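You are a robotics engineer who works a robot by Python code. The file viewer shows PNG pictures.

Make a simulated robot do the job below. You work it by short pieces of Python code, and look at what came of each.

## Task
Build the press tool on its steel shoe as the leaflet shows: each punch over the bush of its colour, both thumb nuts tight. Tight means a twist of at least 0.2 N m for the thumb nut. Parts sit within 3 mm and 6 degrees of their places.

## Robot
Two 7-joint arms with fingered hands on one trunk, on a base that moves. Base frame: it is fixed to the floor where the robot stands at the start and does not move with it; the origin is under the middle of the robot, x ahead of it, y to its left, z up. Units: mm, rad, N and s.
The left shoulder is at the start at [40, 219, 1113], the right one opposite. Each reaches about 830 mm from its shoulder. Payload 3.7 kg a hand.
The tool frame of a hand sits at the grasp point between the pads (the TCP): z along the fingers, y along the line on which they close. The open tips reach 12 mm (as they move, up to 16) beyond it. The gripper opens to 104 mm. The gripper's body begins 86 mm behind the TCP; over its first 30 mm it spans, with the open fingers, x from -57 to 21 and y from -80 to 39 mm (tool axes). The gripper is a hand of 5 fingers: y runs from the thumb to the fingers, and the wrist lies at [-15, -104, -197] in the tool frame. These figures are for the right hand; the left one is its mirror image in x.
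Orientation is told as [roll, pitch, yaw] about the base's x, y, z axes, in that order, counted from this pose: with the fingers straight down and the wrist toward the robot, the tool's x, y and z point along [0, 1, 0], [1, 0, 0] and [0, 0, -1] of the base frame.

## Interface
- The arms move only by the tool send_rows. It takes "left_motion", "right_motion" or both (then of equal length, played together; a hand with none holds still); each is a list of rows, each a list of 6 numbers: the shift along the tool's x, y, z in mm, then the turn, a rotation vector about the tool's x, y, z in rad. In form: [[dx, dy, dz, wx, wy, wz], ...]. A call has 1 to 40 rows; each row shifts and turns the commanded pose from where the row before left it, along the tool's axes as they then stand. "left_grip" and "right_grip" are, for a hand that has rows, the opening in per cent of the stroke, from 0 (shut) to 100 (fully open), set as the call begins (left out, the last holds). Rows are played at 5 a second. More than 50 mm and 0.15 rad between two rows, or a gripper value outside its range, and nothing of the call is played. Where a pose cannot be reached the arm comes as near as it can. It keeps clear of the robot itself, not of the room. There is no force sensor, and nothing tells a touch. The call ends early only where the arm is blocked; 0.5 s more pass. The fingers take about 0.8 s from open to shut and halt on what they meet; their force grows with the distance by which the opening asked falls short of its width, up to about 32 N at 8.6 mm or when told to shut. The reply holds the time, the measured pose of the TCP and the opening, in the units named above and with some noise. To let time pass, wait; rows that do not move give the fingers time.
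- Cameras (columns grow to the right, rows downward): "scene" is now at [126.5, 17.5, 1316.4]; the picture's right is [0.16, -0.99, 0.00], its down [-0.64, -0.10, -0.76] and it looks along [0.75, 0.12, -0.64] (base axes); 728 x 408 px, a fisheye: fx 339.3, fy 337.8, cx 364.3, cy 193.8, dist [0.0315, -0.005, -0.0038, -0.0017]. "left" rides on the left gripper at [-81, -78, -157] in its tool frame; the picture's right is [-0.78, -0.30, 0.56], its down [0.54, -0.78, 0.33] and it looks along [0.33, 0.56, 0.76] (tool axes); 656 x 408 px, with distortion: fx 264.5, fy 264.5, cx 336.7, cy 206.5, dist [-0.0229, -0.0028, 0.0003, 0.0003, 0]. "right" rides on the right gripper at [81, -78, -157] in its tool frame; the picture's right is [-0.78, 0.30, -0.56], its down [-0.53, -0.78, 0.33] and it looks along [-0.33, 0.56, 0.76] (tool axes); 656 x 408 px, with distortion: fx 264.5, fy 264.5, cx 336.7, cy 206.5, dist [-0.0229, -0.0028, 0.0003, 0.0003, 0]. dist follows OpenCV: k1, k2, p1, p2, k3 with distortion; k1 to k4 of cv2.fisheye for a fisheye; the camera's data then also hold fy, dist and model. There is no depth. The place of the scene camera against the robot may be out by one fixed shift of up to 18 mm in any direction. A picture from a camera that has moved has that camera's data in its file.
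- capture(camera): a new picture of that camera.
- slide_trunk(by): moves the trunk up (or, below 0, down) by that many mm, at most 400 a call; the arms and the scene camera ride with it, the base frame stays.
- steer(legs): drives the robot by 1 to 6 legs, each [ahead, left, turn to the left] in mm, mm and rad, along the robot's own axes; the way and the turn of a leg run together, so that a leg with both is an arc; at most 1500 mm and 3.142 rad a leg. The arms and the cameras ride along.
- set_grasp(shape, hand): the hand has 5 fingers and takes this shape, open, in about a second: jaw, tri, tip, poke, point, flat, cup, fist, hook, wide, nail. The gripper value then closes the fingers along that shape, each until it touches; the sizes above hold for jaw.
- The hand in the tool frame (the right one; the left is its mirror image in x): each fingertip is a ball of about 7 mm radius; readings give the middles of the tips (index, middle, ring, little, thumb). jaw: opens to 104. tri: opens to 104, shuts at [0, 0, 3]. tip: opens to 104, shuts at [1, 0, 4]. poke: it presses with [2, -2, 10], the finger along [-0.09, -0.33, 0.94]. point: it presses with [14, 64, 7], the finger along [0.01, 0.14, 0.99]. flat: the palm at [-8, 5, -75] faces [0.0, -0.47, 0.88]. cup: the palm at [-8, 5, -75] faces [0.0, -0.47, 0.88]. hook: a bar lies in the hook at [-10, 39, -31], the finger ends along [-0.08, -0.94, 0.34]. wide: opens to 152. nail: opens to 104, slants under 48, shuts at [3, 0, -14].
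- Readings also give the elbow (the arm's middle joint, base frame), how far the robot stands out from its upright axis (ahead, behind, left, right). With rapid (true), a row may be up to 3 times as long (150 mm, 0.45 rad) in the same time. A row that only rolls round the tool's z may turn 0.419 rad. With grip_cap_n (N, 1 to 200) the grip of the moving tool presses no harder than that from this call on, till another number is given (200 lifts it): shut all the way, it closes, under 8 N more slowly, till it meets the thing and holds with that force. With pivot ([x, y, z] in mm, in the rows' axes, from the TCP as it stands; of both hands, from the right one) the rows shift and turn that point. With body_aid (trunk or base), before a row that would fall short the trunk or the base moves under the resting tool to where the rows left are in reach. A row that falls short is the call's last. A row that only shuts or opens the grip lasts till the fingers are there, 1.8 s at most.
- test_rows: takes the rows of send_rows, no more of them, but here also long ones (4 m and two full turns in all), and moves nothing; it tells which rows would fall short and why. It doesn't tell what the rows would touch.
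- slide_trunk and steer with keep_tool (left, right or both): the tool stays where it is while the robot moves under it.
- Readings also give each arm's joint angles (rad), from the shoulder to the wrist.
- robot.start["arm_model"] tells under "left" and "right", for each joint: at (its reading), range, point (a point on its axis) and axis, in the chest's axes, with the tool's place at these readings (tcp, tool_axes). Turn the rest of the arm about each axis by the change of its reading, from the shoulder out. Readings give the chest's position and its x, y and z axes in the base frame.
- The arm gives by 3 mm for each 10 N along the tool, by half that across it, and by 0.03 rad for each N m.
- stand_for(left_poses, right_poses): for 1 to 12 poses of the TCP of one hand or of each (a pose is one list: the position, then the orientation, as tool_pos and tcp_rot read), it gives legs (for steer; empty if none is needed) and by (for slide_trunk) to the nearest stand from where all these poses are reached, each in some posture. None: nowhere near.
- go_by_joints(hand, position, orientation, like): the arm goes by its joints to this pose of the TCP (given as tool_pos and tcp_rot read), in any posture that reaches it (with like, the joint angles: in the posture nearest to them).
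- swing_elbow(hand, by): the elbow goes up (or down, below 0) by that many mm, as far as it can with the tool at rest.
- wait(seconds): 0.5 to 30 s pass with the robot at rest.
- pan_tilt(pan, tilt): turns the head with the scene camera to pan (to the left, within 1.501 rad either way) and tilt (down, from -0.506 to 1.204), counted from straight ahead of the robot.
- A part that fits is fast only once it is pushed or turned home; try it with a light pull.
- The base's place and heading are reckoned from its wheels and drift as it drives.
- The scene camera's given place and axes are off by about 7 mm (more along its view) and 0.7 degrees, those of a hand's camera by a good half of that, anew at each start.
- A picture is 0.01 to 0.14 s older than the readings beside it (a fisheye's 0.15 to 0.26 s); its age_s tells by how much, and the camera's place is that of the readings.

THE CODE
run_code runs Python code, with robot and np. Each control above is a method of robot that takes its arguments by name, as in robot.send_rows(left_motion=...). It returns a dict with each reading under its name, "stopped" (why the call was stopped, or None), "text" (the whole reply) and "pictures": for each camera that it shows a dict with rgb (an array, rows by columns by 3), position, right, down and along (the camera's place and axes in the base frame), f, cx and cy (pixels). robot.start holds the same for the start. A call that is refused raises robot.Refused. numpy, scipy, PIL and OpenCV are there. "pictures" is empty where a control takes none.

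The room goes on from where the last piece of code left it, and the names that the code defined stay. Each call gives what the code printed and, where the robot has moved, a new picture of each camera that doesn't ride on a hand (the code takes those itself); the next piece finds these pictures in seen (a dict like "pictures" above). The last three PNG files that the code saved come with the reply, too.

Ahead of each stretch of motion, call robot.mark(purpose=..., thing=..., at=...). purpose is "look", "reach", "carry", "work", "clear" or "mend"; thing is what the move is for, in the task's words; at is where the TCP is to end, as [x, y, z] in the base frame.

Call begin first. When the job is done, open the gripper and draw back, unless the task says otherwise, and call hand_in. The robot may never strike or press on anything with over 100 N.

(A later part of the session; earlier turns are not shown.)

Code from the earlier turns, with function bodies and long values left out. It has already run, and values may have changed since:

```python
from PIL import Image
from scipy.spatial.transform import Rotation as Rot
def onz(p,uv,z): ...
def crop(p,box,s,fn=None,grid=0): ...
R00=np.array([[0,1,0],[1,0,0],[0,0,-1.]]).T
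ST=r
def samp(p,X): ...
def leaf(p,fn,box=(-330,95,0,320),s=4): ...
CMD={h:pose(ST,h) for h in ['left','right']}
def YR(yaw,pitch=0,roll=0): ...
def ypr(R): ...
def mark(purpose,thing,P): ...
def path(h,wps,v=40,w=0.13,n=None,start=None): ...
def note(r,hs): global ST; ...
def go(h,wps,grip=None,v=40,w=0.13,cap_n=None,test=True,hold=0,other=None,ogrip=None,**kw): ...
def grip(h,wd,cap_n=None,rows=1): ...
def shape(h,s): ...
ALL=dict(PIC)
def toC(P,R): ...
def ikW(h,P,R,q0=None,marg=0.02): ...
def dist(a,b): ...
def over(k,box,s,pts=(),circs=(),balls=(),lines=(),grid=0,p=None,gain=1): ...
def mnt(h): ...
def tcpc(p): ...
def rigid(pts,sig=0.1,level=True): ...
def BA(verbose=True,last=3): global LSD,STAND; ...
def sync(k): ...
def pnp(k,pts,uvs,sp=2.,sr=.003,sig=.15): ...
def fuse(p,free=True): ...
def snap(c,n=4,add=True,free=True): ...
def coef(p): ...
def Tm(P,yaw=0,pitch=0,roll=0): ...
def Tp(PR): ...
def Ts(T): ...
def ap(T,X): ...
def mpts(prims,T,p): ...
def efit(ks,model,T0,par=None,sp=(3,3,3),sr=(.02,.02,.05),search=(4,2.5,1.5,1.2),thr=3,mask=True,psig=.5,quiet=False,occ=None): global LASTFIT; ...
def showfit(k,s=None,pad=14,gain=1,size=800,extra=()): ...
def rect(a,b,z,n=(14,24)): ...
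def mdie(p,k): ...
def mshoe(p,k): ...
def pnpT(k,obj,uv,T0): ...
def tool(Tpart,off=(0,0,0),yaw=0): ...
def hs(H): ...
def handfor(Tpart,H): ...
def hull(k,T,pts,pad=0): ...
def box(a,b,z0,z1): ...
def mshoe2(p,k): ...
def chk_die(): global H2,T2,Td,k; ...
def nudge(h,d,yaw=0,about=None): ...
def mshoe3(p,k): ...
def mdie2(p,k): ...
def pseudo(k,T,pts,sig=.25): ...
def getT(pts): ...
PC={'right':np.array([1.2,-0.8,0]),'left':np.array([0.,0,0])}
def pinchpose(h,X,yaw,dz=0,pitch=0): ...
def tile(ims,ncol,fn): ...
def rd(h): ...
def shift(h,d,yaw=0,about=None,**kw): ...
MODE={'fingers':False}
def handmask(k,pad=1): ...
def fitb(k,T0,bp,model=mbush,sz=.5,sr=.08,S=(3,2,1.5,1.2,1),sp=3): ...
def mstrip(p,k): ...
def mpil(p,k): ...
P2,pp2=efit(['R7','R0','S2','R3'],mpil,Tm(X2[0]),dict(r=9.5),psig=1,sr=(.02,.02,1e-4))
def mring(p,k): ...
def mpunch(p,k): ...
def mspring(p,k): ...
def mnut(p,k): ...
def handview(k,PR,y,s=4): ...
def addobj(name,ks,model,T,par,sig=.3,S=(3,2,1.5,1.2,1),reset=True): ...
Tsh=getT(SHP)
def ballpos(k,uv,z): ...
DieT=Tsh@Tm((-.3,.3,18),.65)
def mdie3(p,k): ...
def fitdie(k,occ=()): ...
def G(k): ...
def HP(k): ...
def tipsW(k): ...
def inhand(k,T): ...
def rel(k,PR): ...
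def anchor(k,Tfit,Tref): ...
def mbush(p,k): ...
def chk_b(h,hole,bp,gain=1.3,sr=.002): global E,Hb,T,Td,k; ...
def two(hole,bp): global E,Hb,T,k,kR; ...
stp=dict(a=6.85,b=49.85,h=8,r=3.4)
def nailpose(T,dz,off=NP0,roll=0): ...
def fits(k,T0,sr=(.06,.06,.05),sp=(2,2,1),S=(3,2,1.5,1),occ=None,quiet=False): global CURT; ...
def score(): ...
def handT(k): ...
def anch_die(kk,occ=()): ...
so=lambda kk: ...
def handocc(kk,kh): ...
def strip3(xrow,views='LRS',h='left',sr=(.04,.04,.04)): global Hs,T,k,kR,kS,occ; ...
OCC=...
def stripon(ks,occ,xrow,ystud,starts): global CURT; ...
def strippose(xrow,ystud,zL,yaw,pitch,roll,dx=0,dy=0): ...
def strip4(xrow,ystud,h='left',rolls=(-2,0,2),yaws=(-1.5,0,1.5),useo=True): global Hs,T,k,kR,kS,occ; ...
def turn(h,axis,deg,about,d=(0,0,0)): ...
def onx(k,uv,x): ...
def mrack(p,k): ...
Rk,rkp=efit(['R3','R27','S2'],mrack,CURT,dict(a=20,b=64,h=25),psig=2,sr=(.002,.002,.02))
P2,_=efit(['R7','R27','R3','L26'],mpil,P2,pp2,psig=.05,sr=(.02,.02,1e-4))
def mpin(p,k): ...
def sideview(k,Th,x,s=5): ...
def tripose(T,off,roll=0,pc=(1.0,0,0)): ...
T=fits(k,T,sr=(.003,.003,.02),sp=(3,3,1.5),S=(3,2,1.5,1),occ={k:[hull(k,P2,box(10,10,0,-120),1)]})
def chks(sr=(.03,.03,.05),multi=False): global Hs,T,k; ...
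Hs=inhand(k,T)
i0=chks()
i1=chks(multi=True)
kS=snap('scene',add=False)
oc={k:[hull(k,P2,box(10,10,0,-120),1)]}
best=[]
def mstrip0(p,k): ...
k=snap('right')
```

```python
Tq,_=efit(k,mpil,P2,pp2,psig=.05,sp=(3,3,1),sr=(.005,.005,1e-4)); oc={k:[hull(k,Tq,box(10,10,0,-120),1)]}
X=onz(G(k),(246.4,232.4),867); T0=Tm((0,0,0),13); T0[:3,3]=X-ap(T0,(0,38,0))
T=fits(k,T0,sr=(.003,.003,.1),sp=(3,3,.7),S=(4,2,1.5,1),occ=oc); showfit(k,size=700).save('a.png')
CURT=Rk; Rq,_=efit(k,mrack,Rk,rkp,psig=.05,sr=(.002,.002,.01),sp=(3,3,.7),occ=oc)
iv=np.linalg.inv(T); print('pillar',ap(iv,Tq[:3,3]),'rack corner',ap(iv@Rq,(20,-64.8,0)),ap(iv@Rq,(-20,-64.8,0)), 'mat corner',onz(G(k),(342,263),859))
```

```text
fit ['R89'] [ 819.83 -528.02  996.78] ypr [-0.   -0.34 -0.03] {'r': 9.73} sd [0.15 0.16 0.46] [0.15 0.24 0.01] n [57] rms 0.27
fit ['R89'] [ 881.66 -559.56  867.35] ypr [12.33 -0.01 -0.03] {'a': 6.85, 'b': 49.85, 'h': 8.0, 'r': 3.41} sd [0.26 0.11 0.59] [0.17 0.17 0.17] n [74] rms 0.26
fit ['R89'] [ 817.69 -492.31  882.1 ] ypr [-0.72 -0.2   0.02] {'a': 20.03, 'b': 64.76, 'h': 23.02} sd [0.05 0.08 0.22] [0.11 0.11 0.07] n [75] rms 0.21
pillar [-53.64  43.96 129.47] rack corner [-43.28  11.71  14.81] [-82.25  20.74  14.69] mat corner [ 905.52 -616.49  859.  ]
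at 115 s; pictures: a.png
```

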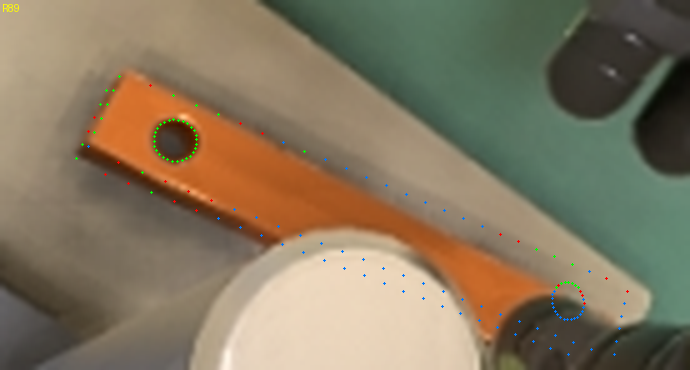

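```python
k=snap('right')
hl=onz(G(k),[(246.4,232.4)],867.3)
print(hl)
hl=np.array(hl).reshape(-1)[:3]
best=[]
for yw in (2,4,6,8,10,12):
    T0=Tm(hl,yw)@Tm((0,-38,0))
    T1=fits(k,T0,sr=(.003,.003,.03),sp=(1.5,1.5,.5),S=(2.5,1.5,1),quiet=True); best.append((score(),yw,T1))
best.sort(key=lambda a:-a[0])
for s_,yw,T1 in best: print(round(s_),yw,Ts(T1))
T=fits(k,best[0][2],sr=(.003,.003,.03),sp=(1.5,1.5,.5),S=(1.2,1))
tile([showfit(k,gain=1.3,pad=25),crop(ALL[k],(0,0,656,408),1.5) if False else Image.fromarray(ALL[k]['rgb']).resize((984,612))],2,'a.png')
```

```text
R90 cmd [ 880. -574.  915.] cam-cmd [ 0.48 -1.35  3.29] [ 0.07  0.21 -0.36] read-cmd [ 0.49 -0.39  2.  ] [-0.08  0.28 -0.36]
[ 873.6  -522.19  867.3 ]
60 8 [ 878.73 -560.14  867.28] ypr [ 7.69 -0.04  0.  ]
59 6 [ 878.69 -560.15  867.34] ypr [ 7.65 -0.04 -0.01]
59 4 [ 878.66 -560.15  867.38] ypr [ 7.63 -0.03 -0.02]
46 10 [ 879.7  -559.86  867.41] ypr [ 9.49 -0.02  0.01]
44 12 [ 881.57 -559.53  867.47] ypr [12.31 -0.   -0.02]
35 2 [ 874.17 -560.5   867.31] ypr [ 0.96 -0.01 -0.01]
fit ['R90'] [ 878.73 -560.15  867.27] ypr [ 7.68 -0.07 -0.  ] {'a': 6.85, 'b': 49.85, 'h': 8.0, 'r': 3.41} sd [0.2  0.1  0.47] [0.17 0.17 0.16] n [85] rms 0.21
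at 115 s; pictures: a.png
```

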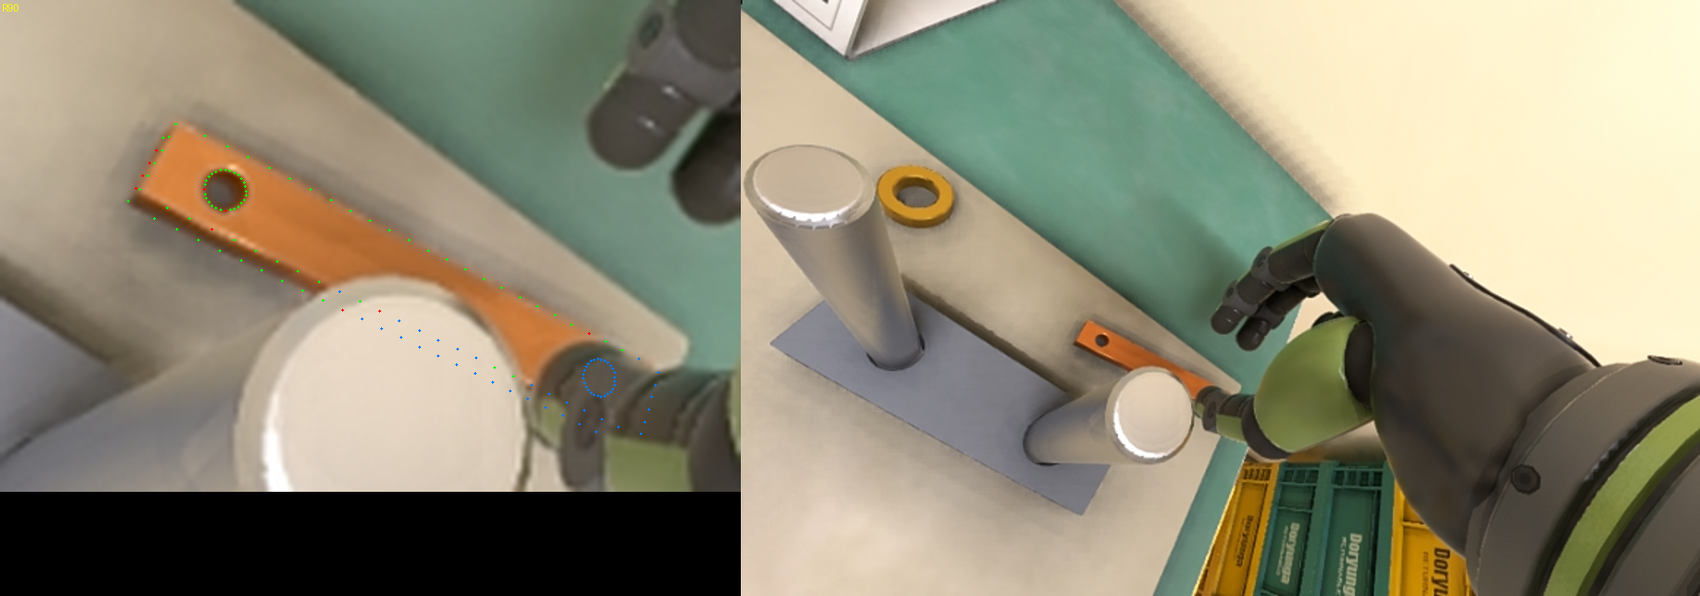

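```python
S2T=Tm((878.73,-560.15,867.3),7.68)
print('rack corner',ap(Rk,(20,-64.8,0)), 'in strip frame',ap(np.linalg.inv(S2T),ap(Rk,(20,-64.8,0))))
def nailR(T,y,dzn,roll):
    # fused-frame pose of the right TCP such that the nail line is at strip-frame (0,y,dzn)
    R=T[:3,:3]@Rot.from_euler('x',roll,degrees=True).as_matrix()
    return ap(T,(0,y,dzn))-R@(PC['right']+np.array([0,2.0,6.2])),R@R00
tg=nailR(S2T,-5,-6,6); print(tg[0])
mark('reach','orange strip',tg[0])
r=shape('right','nail')
pre=rel(k,(tg[0]+[0,-2,22],tg[1]))
go('right',[pre],grip=25,v=8,hold=1)
print(ST['right_fingertips'])
k=snap('right')
Image.fromarray(ALL[k]['rgb']).resize((1312,816),Image.LANCZOS).save('a.png')
```

```text
rack corner [ 837.89 -557.19  882.43] in strip frame [-40.08   8.39  15.13]
[ 879.98 -567.94  852.45]
right at [ 880.83 -575.04  918.4 ] ypr [4.7  0.29 0.17] err [ 0.83 -1.04  3.4 ] [ 0.15  0.3  -0.3 ] w 98.7 t 115.5 
   q [1.166, 0.738, -1.178, 1.04, 1.129, -0.881, 0.222] elbow [ 489. -657. 1141.] tips [[1.1, 58.1, 1.0], [-9.0, -3.0, -45.0], [-0.2, -58.5, 2.5]]
[[1.1, 58.1, 1.0], [-9.0, -3.0, -45.0], [-25.5, -7.2, -54.3], [-35.4, -7.2, -62.1], [-0.2, -58.5, 2.5]]
right at [ 878.61 -570.91  877.4 ] ypr [7.79 0.17 6.02] err [-1.19 -1.42  4.37] [-0.01  0.31 -0.08] w 25.0 t 117.6 
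   q [1.08, 0.691, -1.11, 0.899, 1.307, -0.792, -0.007] elbow [ 486. -644. 1117.] tips [[2.6, 18.6, -13.6], [-8.7, -4.9, -47.1], [1.8, -19.5, -16.4]]
[[2.6, 18.6, -13.6], [-8.7, -4.9, -47.1], [-25.0, -7.2, -55.8], [-35.4, -7.2, -62.1], [1.8, -19.5, -16.4]]
R91 cmd [ 879.8  -569.49  873.03] cam-cmd [-2.58 -1.96  2.36] [ 0.03  0.19 -0.2 ] read-cmd [-1.49 -1.22  2.57] [-0.01  0.31 -0.08]
at 118 s; pictures: scene, a.png
```

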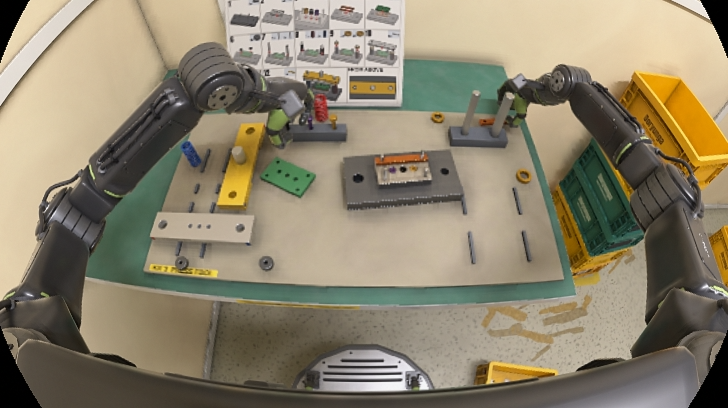

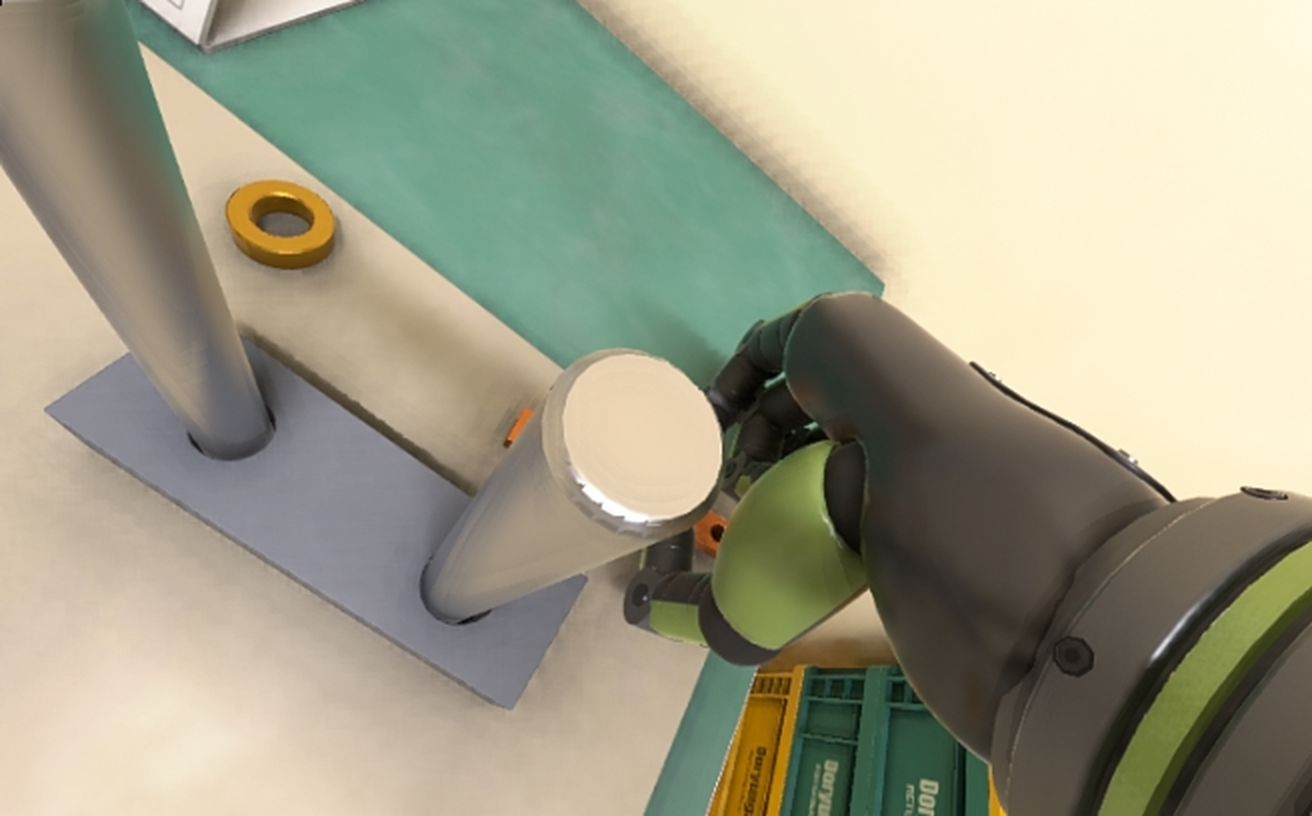

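```python
pil=[(268,185),(305,170),(345,182),(364,215),(360,258),(320,278),(240,315),(208,300)]
T=fits(k,S2T,sr=(.002,.002,.004),sp=(1.5,1.5,.5),S=(2,1.2,1),occ={k:[pil]})
Hnow=HP(k); print(Ts(handT(k)))
d=Hnow[:3,3]-tg[0]; print('hand - target',d)
cs=[ap(Rk,(20,-64.8,0)),ap(Rk,(-20,-64.8,0)),ap(Rk,(20,-20,0))]
im=over(k,(200,150,420,370),4,lines=[(cs[0],cs[1]),(cs[0]+d,cs[1]+d),(cs[0]+d,cs[2]+d)],circs=[(ap(S2T,(0,-38,0)),3.4),(ap(S2T,(0,38,0)),3.4)],balls=[(ap(Hnow,ALL[k]['tips'][i]),7) for i in (0,4)],gain=1.4)
tile([im,showfit(k,gain=1.3)],2,'a.png')
```

```text
fit ['R91'] [ 878.73 -560.15  867.3 ] ypr [7.68 0.   0.  ] {'a': 6.85, 'b': 49.85, 'h': 8.0, 'r': 3.4} sd [1.5 1.5 0.5] [0.11 0.11 0.23] n [0] rms nan
[ 878.71 -570.34  874.39] ypr [7.8  0.   6.01]
hand - target [-1.27 -2.4  21.94]
Traceback (most recent call last):
  File "code92", line 7, in <module>
    tile([im,showfit(k,gain=1.3)],2,'a.png')
             ~~~~~~~^^^^^^^^^^^^
  File "code26", line 68, in showfit
    u=uv[ok]; box=(int(max(0,u[:,0].min()-pad)),int(max(0,u[:,1].min()-pad)),int(min(Wd,u[:,0].max()+pad)),int(min(H,u[:,1].max()+pad)))
                             ~~~~~~~~~~^^
ValueError: zero-size array to reduction operation minimum which has no identity
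at 118 s; pictures: none, as the robot has not moved
```

```python
im2=over(k,(335,245,385,290),16,circs=[(ap(S2T,(0,-38,0)),3.4)],lines=[(ap(S2T,(a,-50,0)),ap(S2T,(a,-20,0))) for a in (-6.85,6.85)],gain=1.6)
im3=over(k,(240,190,290,235),16,lines=[(ap(S2T,(-6.85,49.85,z)),ap(S2T,(6.85,49.85,z))) for z in (0,-8)]+[(ap(S2T,(a,50,0)),ap(S2T,(a,30,0))) for a in (-6.85,6.85)],gain=1.2)
tile([im,im2,im3],2,'a.png')
```

```text
at 118 s; pictures: a.png
```

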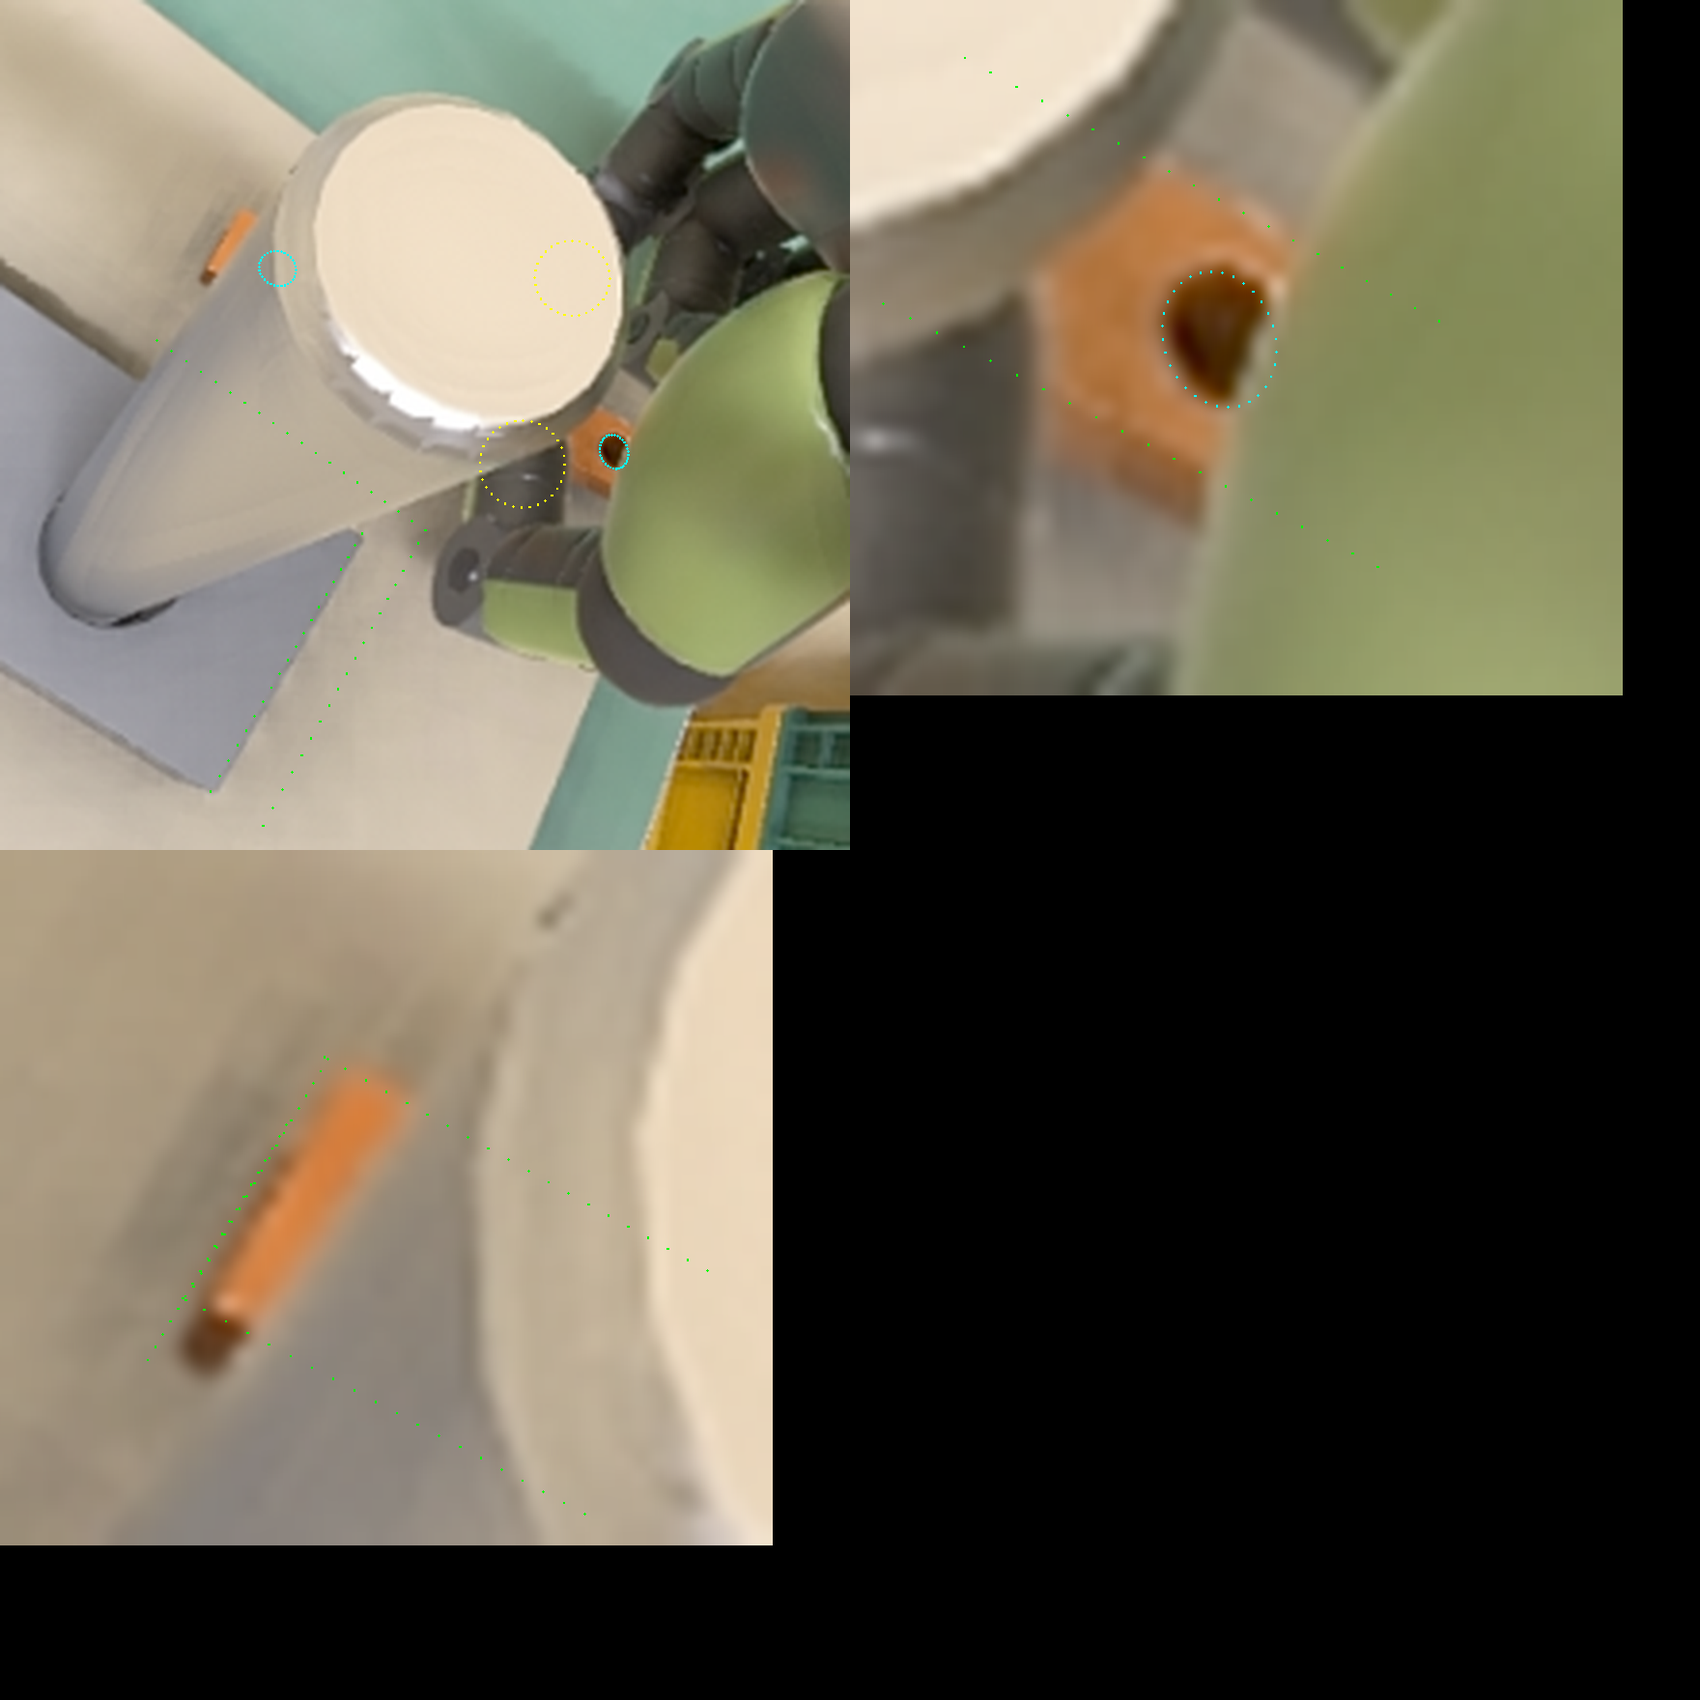

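```python
go('right',[rel(k,(tg[0]+[0,-0.3,0.3],tg[1]))],v=7,hold=1)
k=snap('right'); print(Ts(handT(k)), HP(k)[:3,3]-tg[0])
Image.fromarray(ALL[k]['rgb']).resize((1312,816),Image.LANCZOS).save('a.png')
```

```text
right at [ 879.12 -568.31  856.  ] ypr [7.79 0.17 6.02] err [-2.   -0.92  4.61] [-0.    0.31  0.04] w 25.6 t 119.1 
   q [1.054, 0.656, -1.101, 0.838, 1.316, -0.756, -0.049] elbow [ 490. -630. 1109.] tips [[2.4, 20.1, -13.8], [-8.7, -4.9, -47.1], [2.1, -19.9, -14.8]]
R92 cmd [ 881.12 -567.39  851.39] cam-cmd [-1.13 -1.21  3.01] [0.09 0.22 0.03] read-cmd [-2.3  -0.72  2.81] [-0.    0.31  0.04]
[ 880.15 -567.91  852.99] ypr [7.77 0.01 6.02] [0.17 0.04 0.54]
at 119 s; pictures: scene, a.png
```

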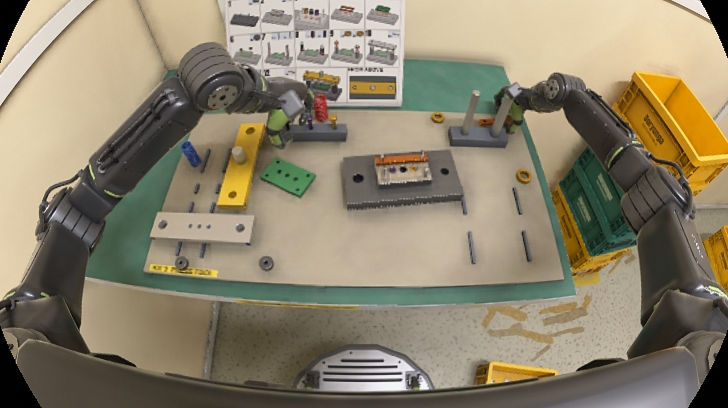

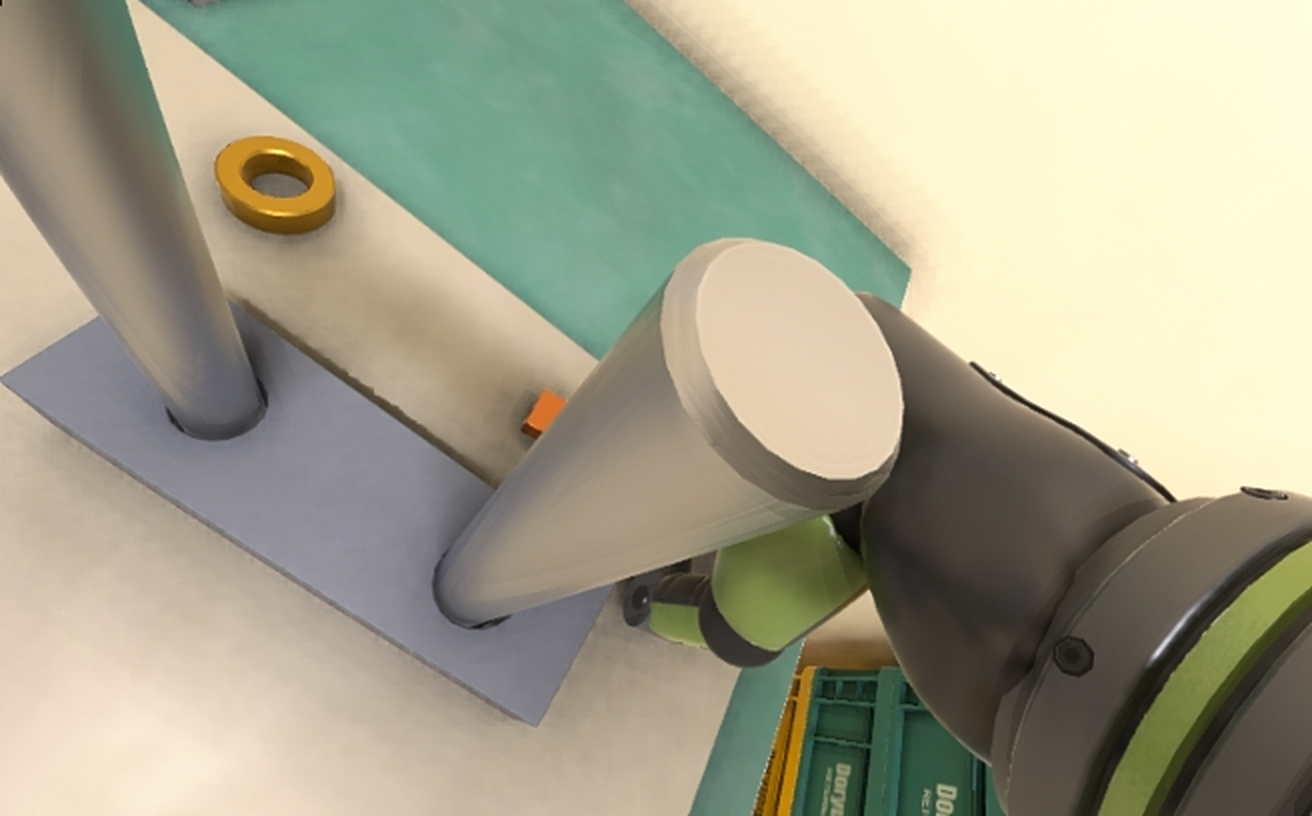

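```python
r=grip('right',0,cap_n=12,rows=4)
print(ST['right_fingertips'])
wd=r['right_opening'] if 'right_opening' in r else None
print([kk for kk in r if 'right' in kk])
k=snap('right')
crop(ALL[k],(200,150,420,370),4,'a.png')
```

```text
right at [ 879.83 -568.16  858.  ] ypr [7.79 0.06 6.02] err [-1.3  -0.77  6.61] [0.01 0.2  0.04] w 7.2 t 121.5 
   q [1.056, 0.656, -1.101, 0.838, 1.316, -0.757, -0.049] elbow [ 492. -634. 1113.] tips [[2.8, 9.9, -12.6], [-8.5, -2.0, -58.0], [2.2, -14.5, -14.2]]
[[2.8, 9.9, -12.6], [-8.5, -2.0, -58.0], [-25.8, -5.8, -63.9], [-36.8, -6.6, -70.5], [2.2, -14.5, -14.2]]
['right_tool_pos', 'right_tcp_rot', 'right_grip_width', 'right_shape', 'right_fingertips', 'right_joint angles', 'right_elbow', "right joints allow a turn about the tool's z of"]
R93 cmd [ 881.12 -567.39  851.39] cam-cmd [-1.64 -0.58  5.28] [0.05 0.12 0.02] read-cmd [-1.6  -0.57  4.81] [0.01 0.2  0.04]
at 122 s; pictures: scene, a.png
```

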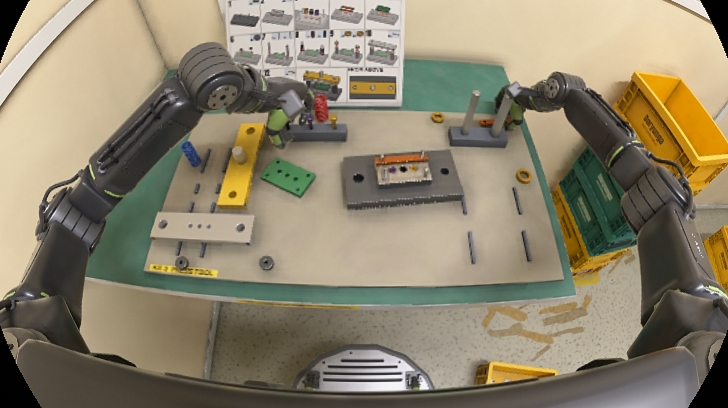

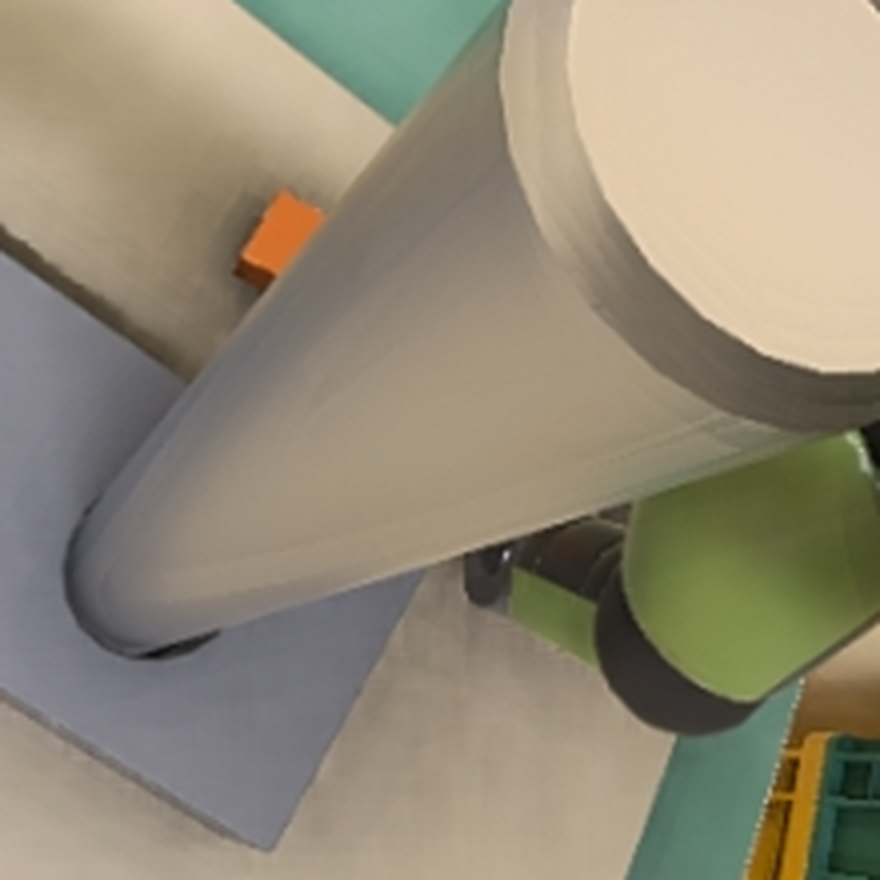

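```python
mark('carry','orange strip',ap(Tsh,(-19,-5,30)))
P_,R_=CMD['right']
go('right',[(P_+[0,0,14],R_)],v=5)
go('right',[(P_+[0,-2,62],R_)],v=10)
print(ST['right_fingertips'])
k=snap('right')
Image.fromarray(ALL[k]['rgb']).resize((1312,816),Image.LANCZOS).save('a.png')
```

```text
right at [ 881.02 -567.89  870.  ] ypr [7.79 0.06 6.02] err [-0.11 -0.5   4.61] [0.01 0.2  0.04] w 7.2 t 122.5 
   q [1.07, 0.674, -1.1, 0.874, 1.302, -0.782, -0.019] elbow [ 490. -639. 1115.] tips [[2.8, 9.9, -12.6], [-8.6, -2.7, -59.6], [2.2, -14.5, -14.2]]
right at [ 880.99 -570.36  918.6 ] ypr [7.79 0.17 6.02] err [-0.13 -0.97  5.21] [-0.    0.31  0.04] w 7.2 t 124.1 
   q [1.129, 0.726, -1.086, 0.976, 1.278, -0.881, 0.047] elbow [ 489. -652. 1133.] tips [[2.8, 9.9, -12.6], [-8.6, -2.7, -59.6], [2.2, -14.5, -14.2]]
[[2.8, 9.9, -12.6], [-8.6, -2.7, -59.6], [-24.3, -5.4, -65.6], [-36.8, -6.6, -70.5], [2.2, -14.5, -14.2]]
R94 cmd [ 881.12 -569.39  913.39] cam-cmd [-2.89 -0.13  3.48] [ 0.04  0.26 -0.05] read-cmd [-0.43 -0.77  3.41] [-0.    0.31  0.04]
at 124 s; pictures: scene, a.png
```

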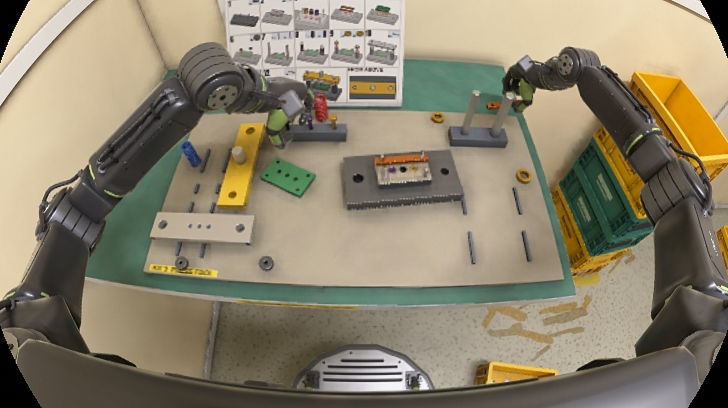

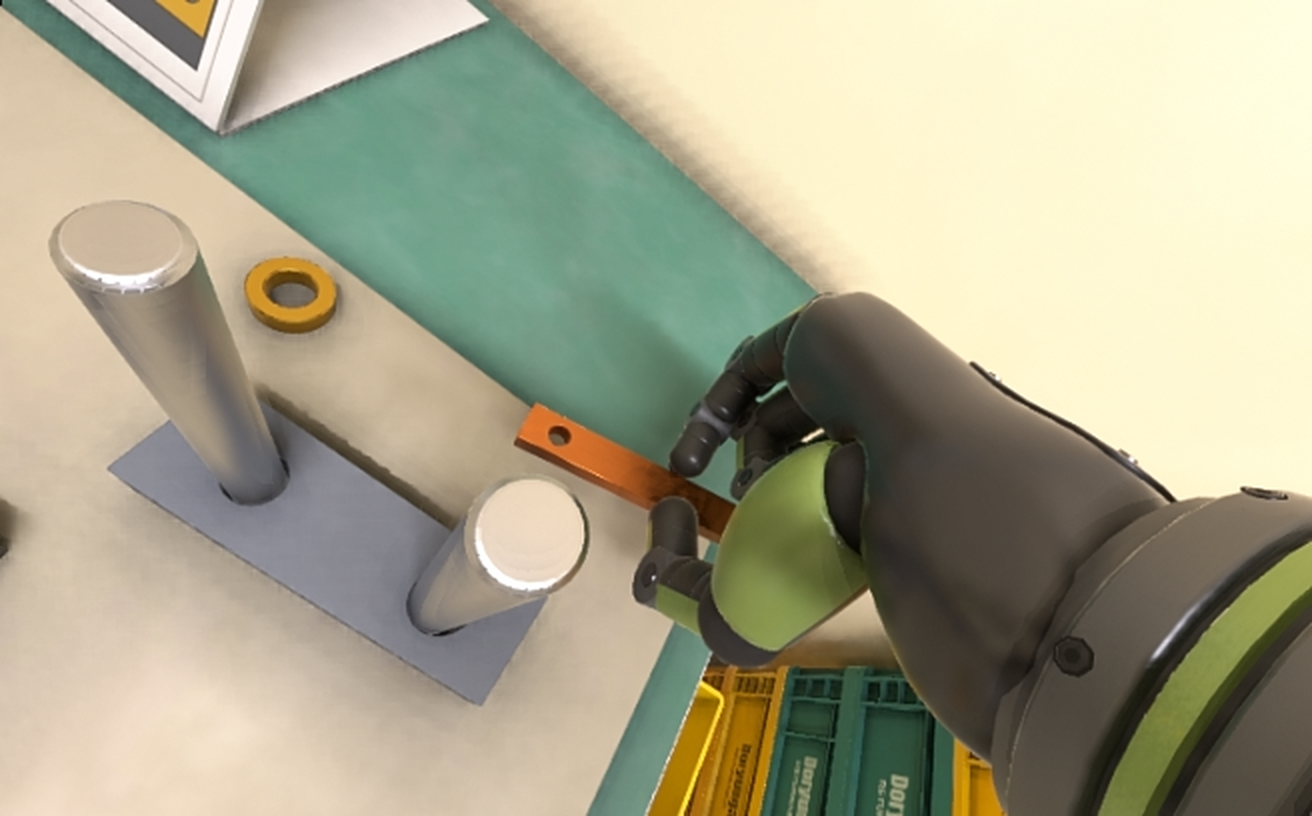

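```python
Hs=inhand('R93',S2T); print('at grasp',hs(Hs))
best=[]
for rl in (-8,-4,0,4):
  for yw in (-2,0,2):
    T1=fits(k,HP(k)@Hs@Tm((0,-3,0),yw,0,rl)@Tm((0,3,0)),sr=(.05,.03,.04),sp=(1.5,1,1.5),S=(3,2,1.2),occ={k:handocc(k,k)},quiet=True); best.append((score(),rl,yw,T1))
best.sort(key=lambda a:-a[0])
for s_,rl,yw,T1 in best[:5]: print(round(s_),rl,yw,hs(inhand(k,T1)),Ts(T1))
T=fits(k,best[0][3],sr=(.05,.03,.04),sp=(1.5,1,1.5),S=(1.2,1),occ={k:handocc(k,k)})
showfit(k,gain=1.3,pad=20).save('a.png')
```

```text
at grasp [-0.46  9.02 12.27] ypr [-0.09  0.04 -6.01]
56 -4 2 [-1.53  8.56  9.91] ypr [ 1.43 -1.92 -9.  ] [ 877.75 -562.44  926.03] ypr [ 8.98 -2.04 -2.99]
55 -8 2 [-1.52  8.58  9.89] ypr [ 1.28 -2.05 -9.4 ] [ 877.75 -562.42  926.01] ypr [ 8.81 -2.16 -3.39]
55 -8 0 [-1.55  8.61  9.92] ypr [ 1.18 -2.11 -9.59] [ 877.72 -562.4   926.06] ypr [ 8.71 -2.2  -3.58]
26 -4 -2 [ 0.73  9.03 12.93] ypr [ 1.43 -0.68 -9.29] [ 879.97 -561.99  929.09] ypr [ 9.11 -0.8  -3.29]
22 4 0 [-1.34  8.64 11.85] ypr [-1.14 -0.75 -5.82] [ 877.96 -562.54  927.97] ypr [ 6.54 -0.61  0.18]
fit ['R94'] [ 878.02 -562.43  925.37] ypr [ 9.   -2.65 -2.93] {'a': 6.84, 'b': 49.85, 'h': 8.0, 'r': 3.41} sd [0.44 0.08 0.87] [0.79 0.85 0.4 ] n [80] rms 0.21
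at 124 s; pictures: a.png
```

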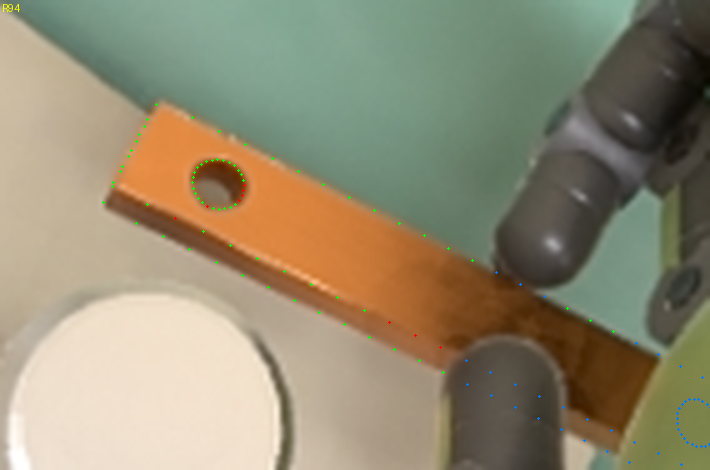

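```python
Hs=inhand(k,best[1][3])
Tg=strippose(-19,38,58,0,0,0)
Pg,Rg=handfor(Tg,Hs); print(Pg,ypr(Rg) if callable(ypr) else '')
Pg,Rg=rel(k,(Pg,Rg))
P_,R_=CMD['right']
mark('carry','orange strip',Pg)
go('right',[(P_+[0,0,60],R_),(P_+[-12,4,100],R_),(np.array([780,-480,1015.]),R_),(Pg+[12,-25,35],Rg),(Pg,Rg)],v=20,hold=1)
print(ST['right_fingertips'])
k=snap('right'); kL=snap('left')
tile([Image.fromarray(ALL[kk]['rgb']).resize((984,612),Image.LANCZOS) for kk in (k,kL)],2,'a.png')
```

```text
[ 687.54 -322.55  938.25] [4.8  2.24 9.36]
right at [ 686.16 -323.28  939.1 ] ypr [4.76 2.41 9.17] err [-2.17 -0.99  3.32] [-0.19  0.31 -0.03] w 7.2 t 129.8 
   q [1.051, 0.716, -1.281, 2.039, 0.686, -1.314, 1.253] elbow [ 480. -649. 1113.] tips [[2.8, 9.9, -12.6], [-8.6, -2.7, -59.6], [2.2, -14.5, -14.2]]
[[2.8, 9.9, -12.6], [-8.6, -2.7, -59.6], [-24.3, -5.4, -65.6], [-36.8, -6.6, -70.5], [2.2, -14.5, -14.2]]
R95 cmd [ 688.33 -322.29  935.78] cam-cmd [-2.79 -0.92  1.69] [-0.12  0.26  0.1 ] read-cmd [-2.47 -0.79  1.52] [-0.19  0.31 -0.03]
L96 cmd [ 715. -125.  985.] cam-cmd [ 1.55 -1.43  2.65] [-0.3   0.09  0.39] read-cmd [ 1.22 -0.84  3.1 ] [-0.18 -0.1   0.24]
at 130 s; pictures: scene, a.png
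```

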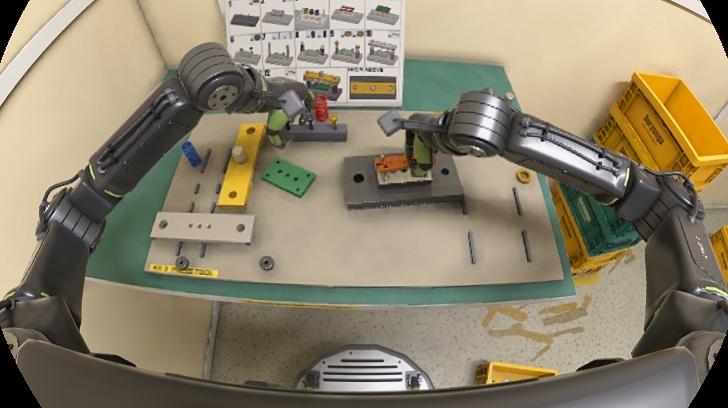

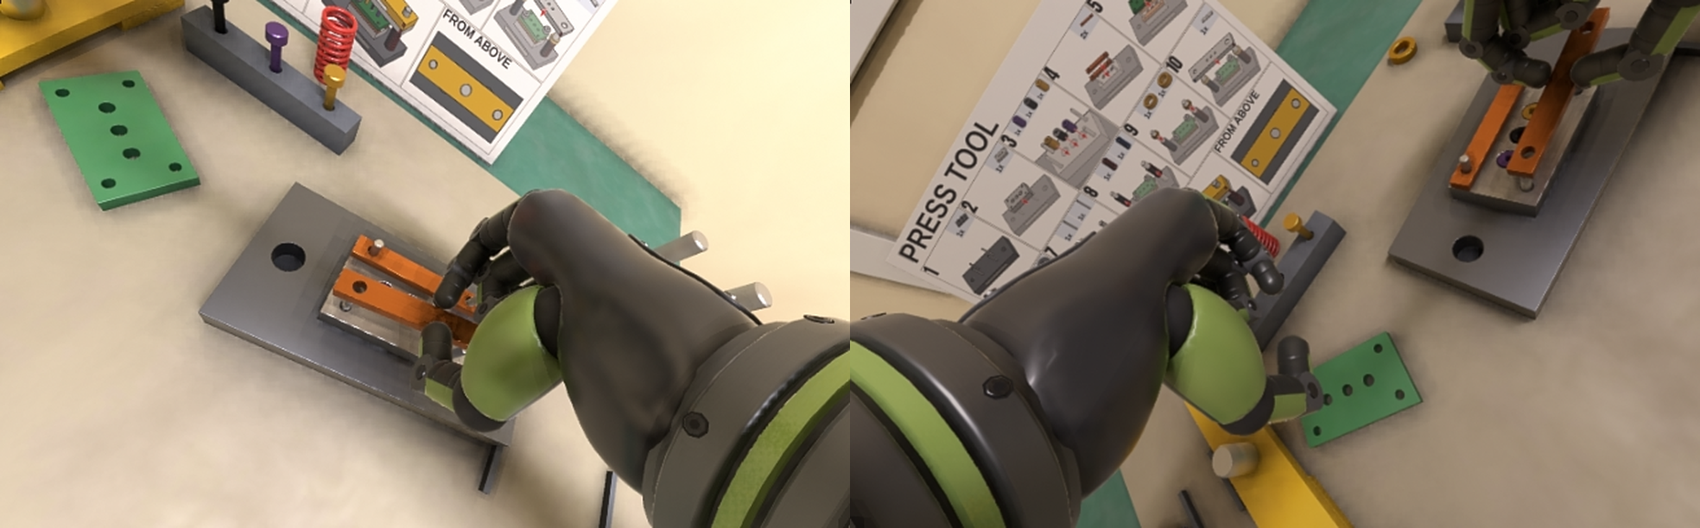

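```python
print(OCC, Ts(np.linalg.inv(Tsh)@DieT))
tile([crop(ALL[k],(120,110,360,340),4),crop(ALL[kL],(400,0,656,250),4)],2,'a.png')
```

```text
{'oth': [[(0, 0), (130, 0), (100, 50), (50, 78), (0, 60)]], 'oth2': [[(0, 0), (50, 0), (45, 25), (25, 45), (0, 60)]], 'S': []} [-0.3  0.3 18. ] ypr [0.65 0.   0.  ]
at 130 s; pictures: a.png
```

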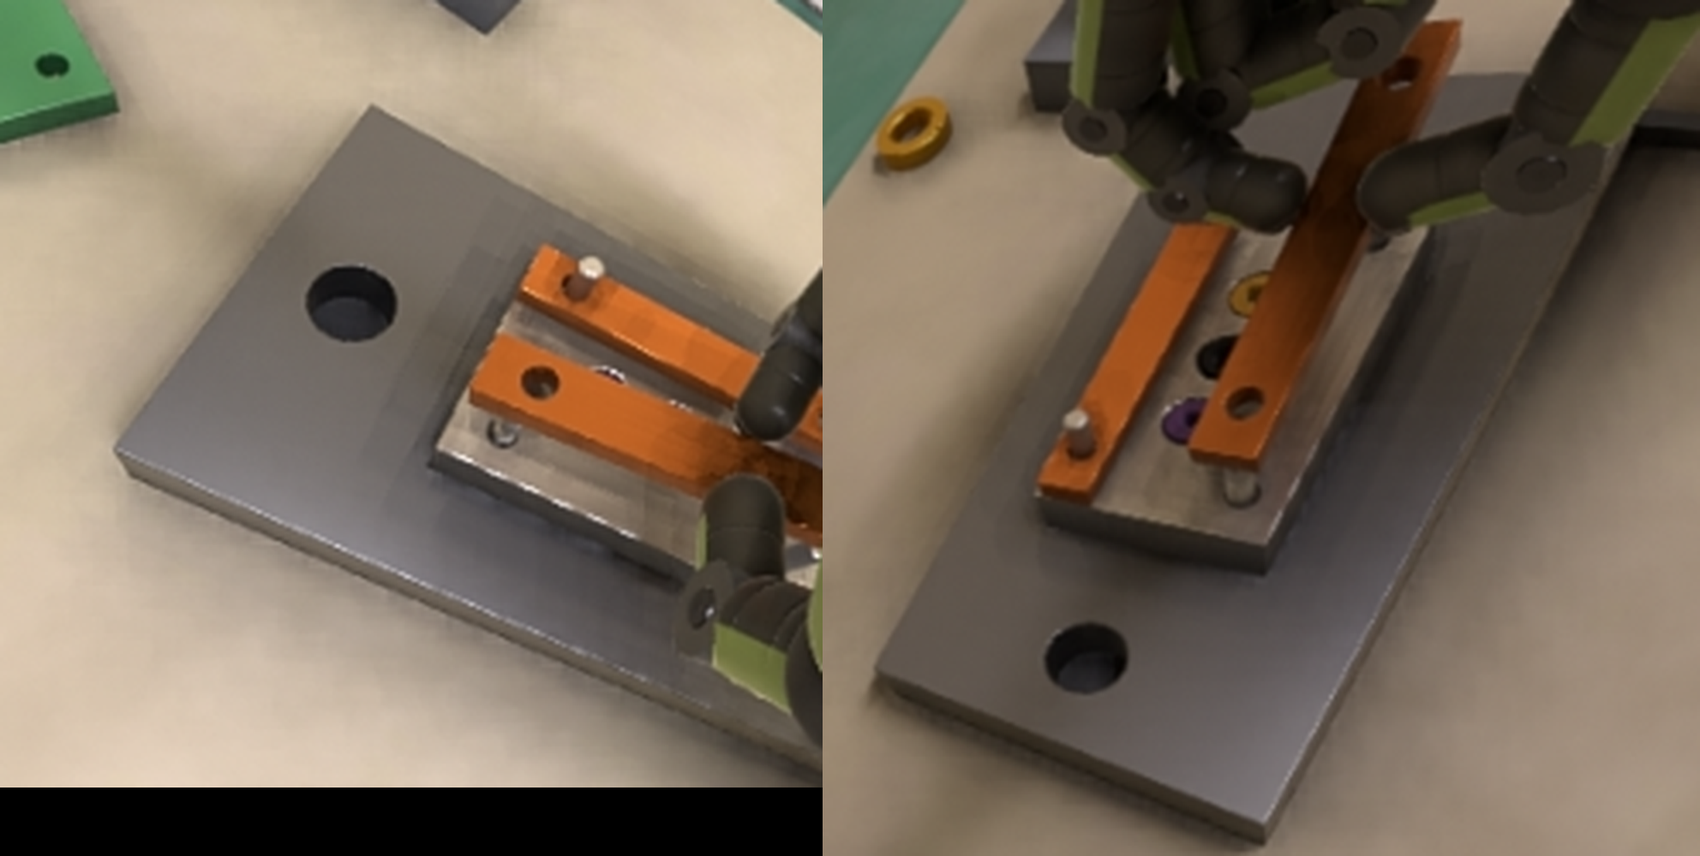

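```python
Drel=np.linalg.inv(Tsh)@DieT
def xf(prims,T):
    out=[]
    for pr in prims:
        if pr[0]=='l': out.append(('l',ap(T,pr[1]),ap(T,pr[2]))+tuple(pr[3:]))
        else: out.append((pr[0],ap(T,pr[1]))+tuple(pr[2:]))
    return out
def mbase(p,k):
    cp=ap(np.linalg.inv(DieT),G(k)['position']); sx=np.sign(cp[0])*28.9; sy=np.sign(cp[1])*49.9
    m=[('l',(-28.9,-49.9,0),(-28.9,49.9,0),24),('l',(-28.9,sy,0),(10,sy,0),12)]
    if abs(cp[0])>60: m+=[('l',(sx,-49.9,-18),(sx,49.9,-18))]
    if abs(cp[1])>80: m+=[('l',(-28.9,sy,-18),(28.9,sy,-18))]
    return mshoe3(p,k)+xf(m,Drel)
def anch(kk,occ=(),model=None,sr=(.003,.003,.005),sp=(2,2,1.5),quiet=False):
    MODE['fingers']=True
    Tf,_=efit(kk,model or mbase,Tsh,sr=sr,sp=sp,occ={kk:list(occ)},quiet=quiet); MODE['fingers']=False
    anchor(kk,Tf,Tsh); return Tf
OL=[(455,0),(656,0),(656,45),(610,56),(545,62),(520,72),(470,62),(455,30)]
T=HP(k)@Hs
anch(k,[so(k)]); a1=showfit(k,size=700,gain=1.2)
T=HP(k)@Hs
anch(kL,[so(kL),OL]); a2=showfit(kL,size=700,gain=1.4)
tile([a1,a2],2,'a.png')
```

```text
fit ['R95'] [ 705.96 -313.85  883.13] ypr [ 5.63 -0.03  0.02] {} sd [0.09 0.08 0.23] [0.12 0.12 0.06] n [128] rms 0.18
fit ['L96'] [ 704.54 -315.34  881.75] ypr [ 5.6  -0.11  0.04] {} sd [0.12 0.13 0.36] [0.15 0.13 0.07] n [146] rms 0.15
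at 130 s; pictures: a.png
```

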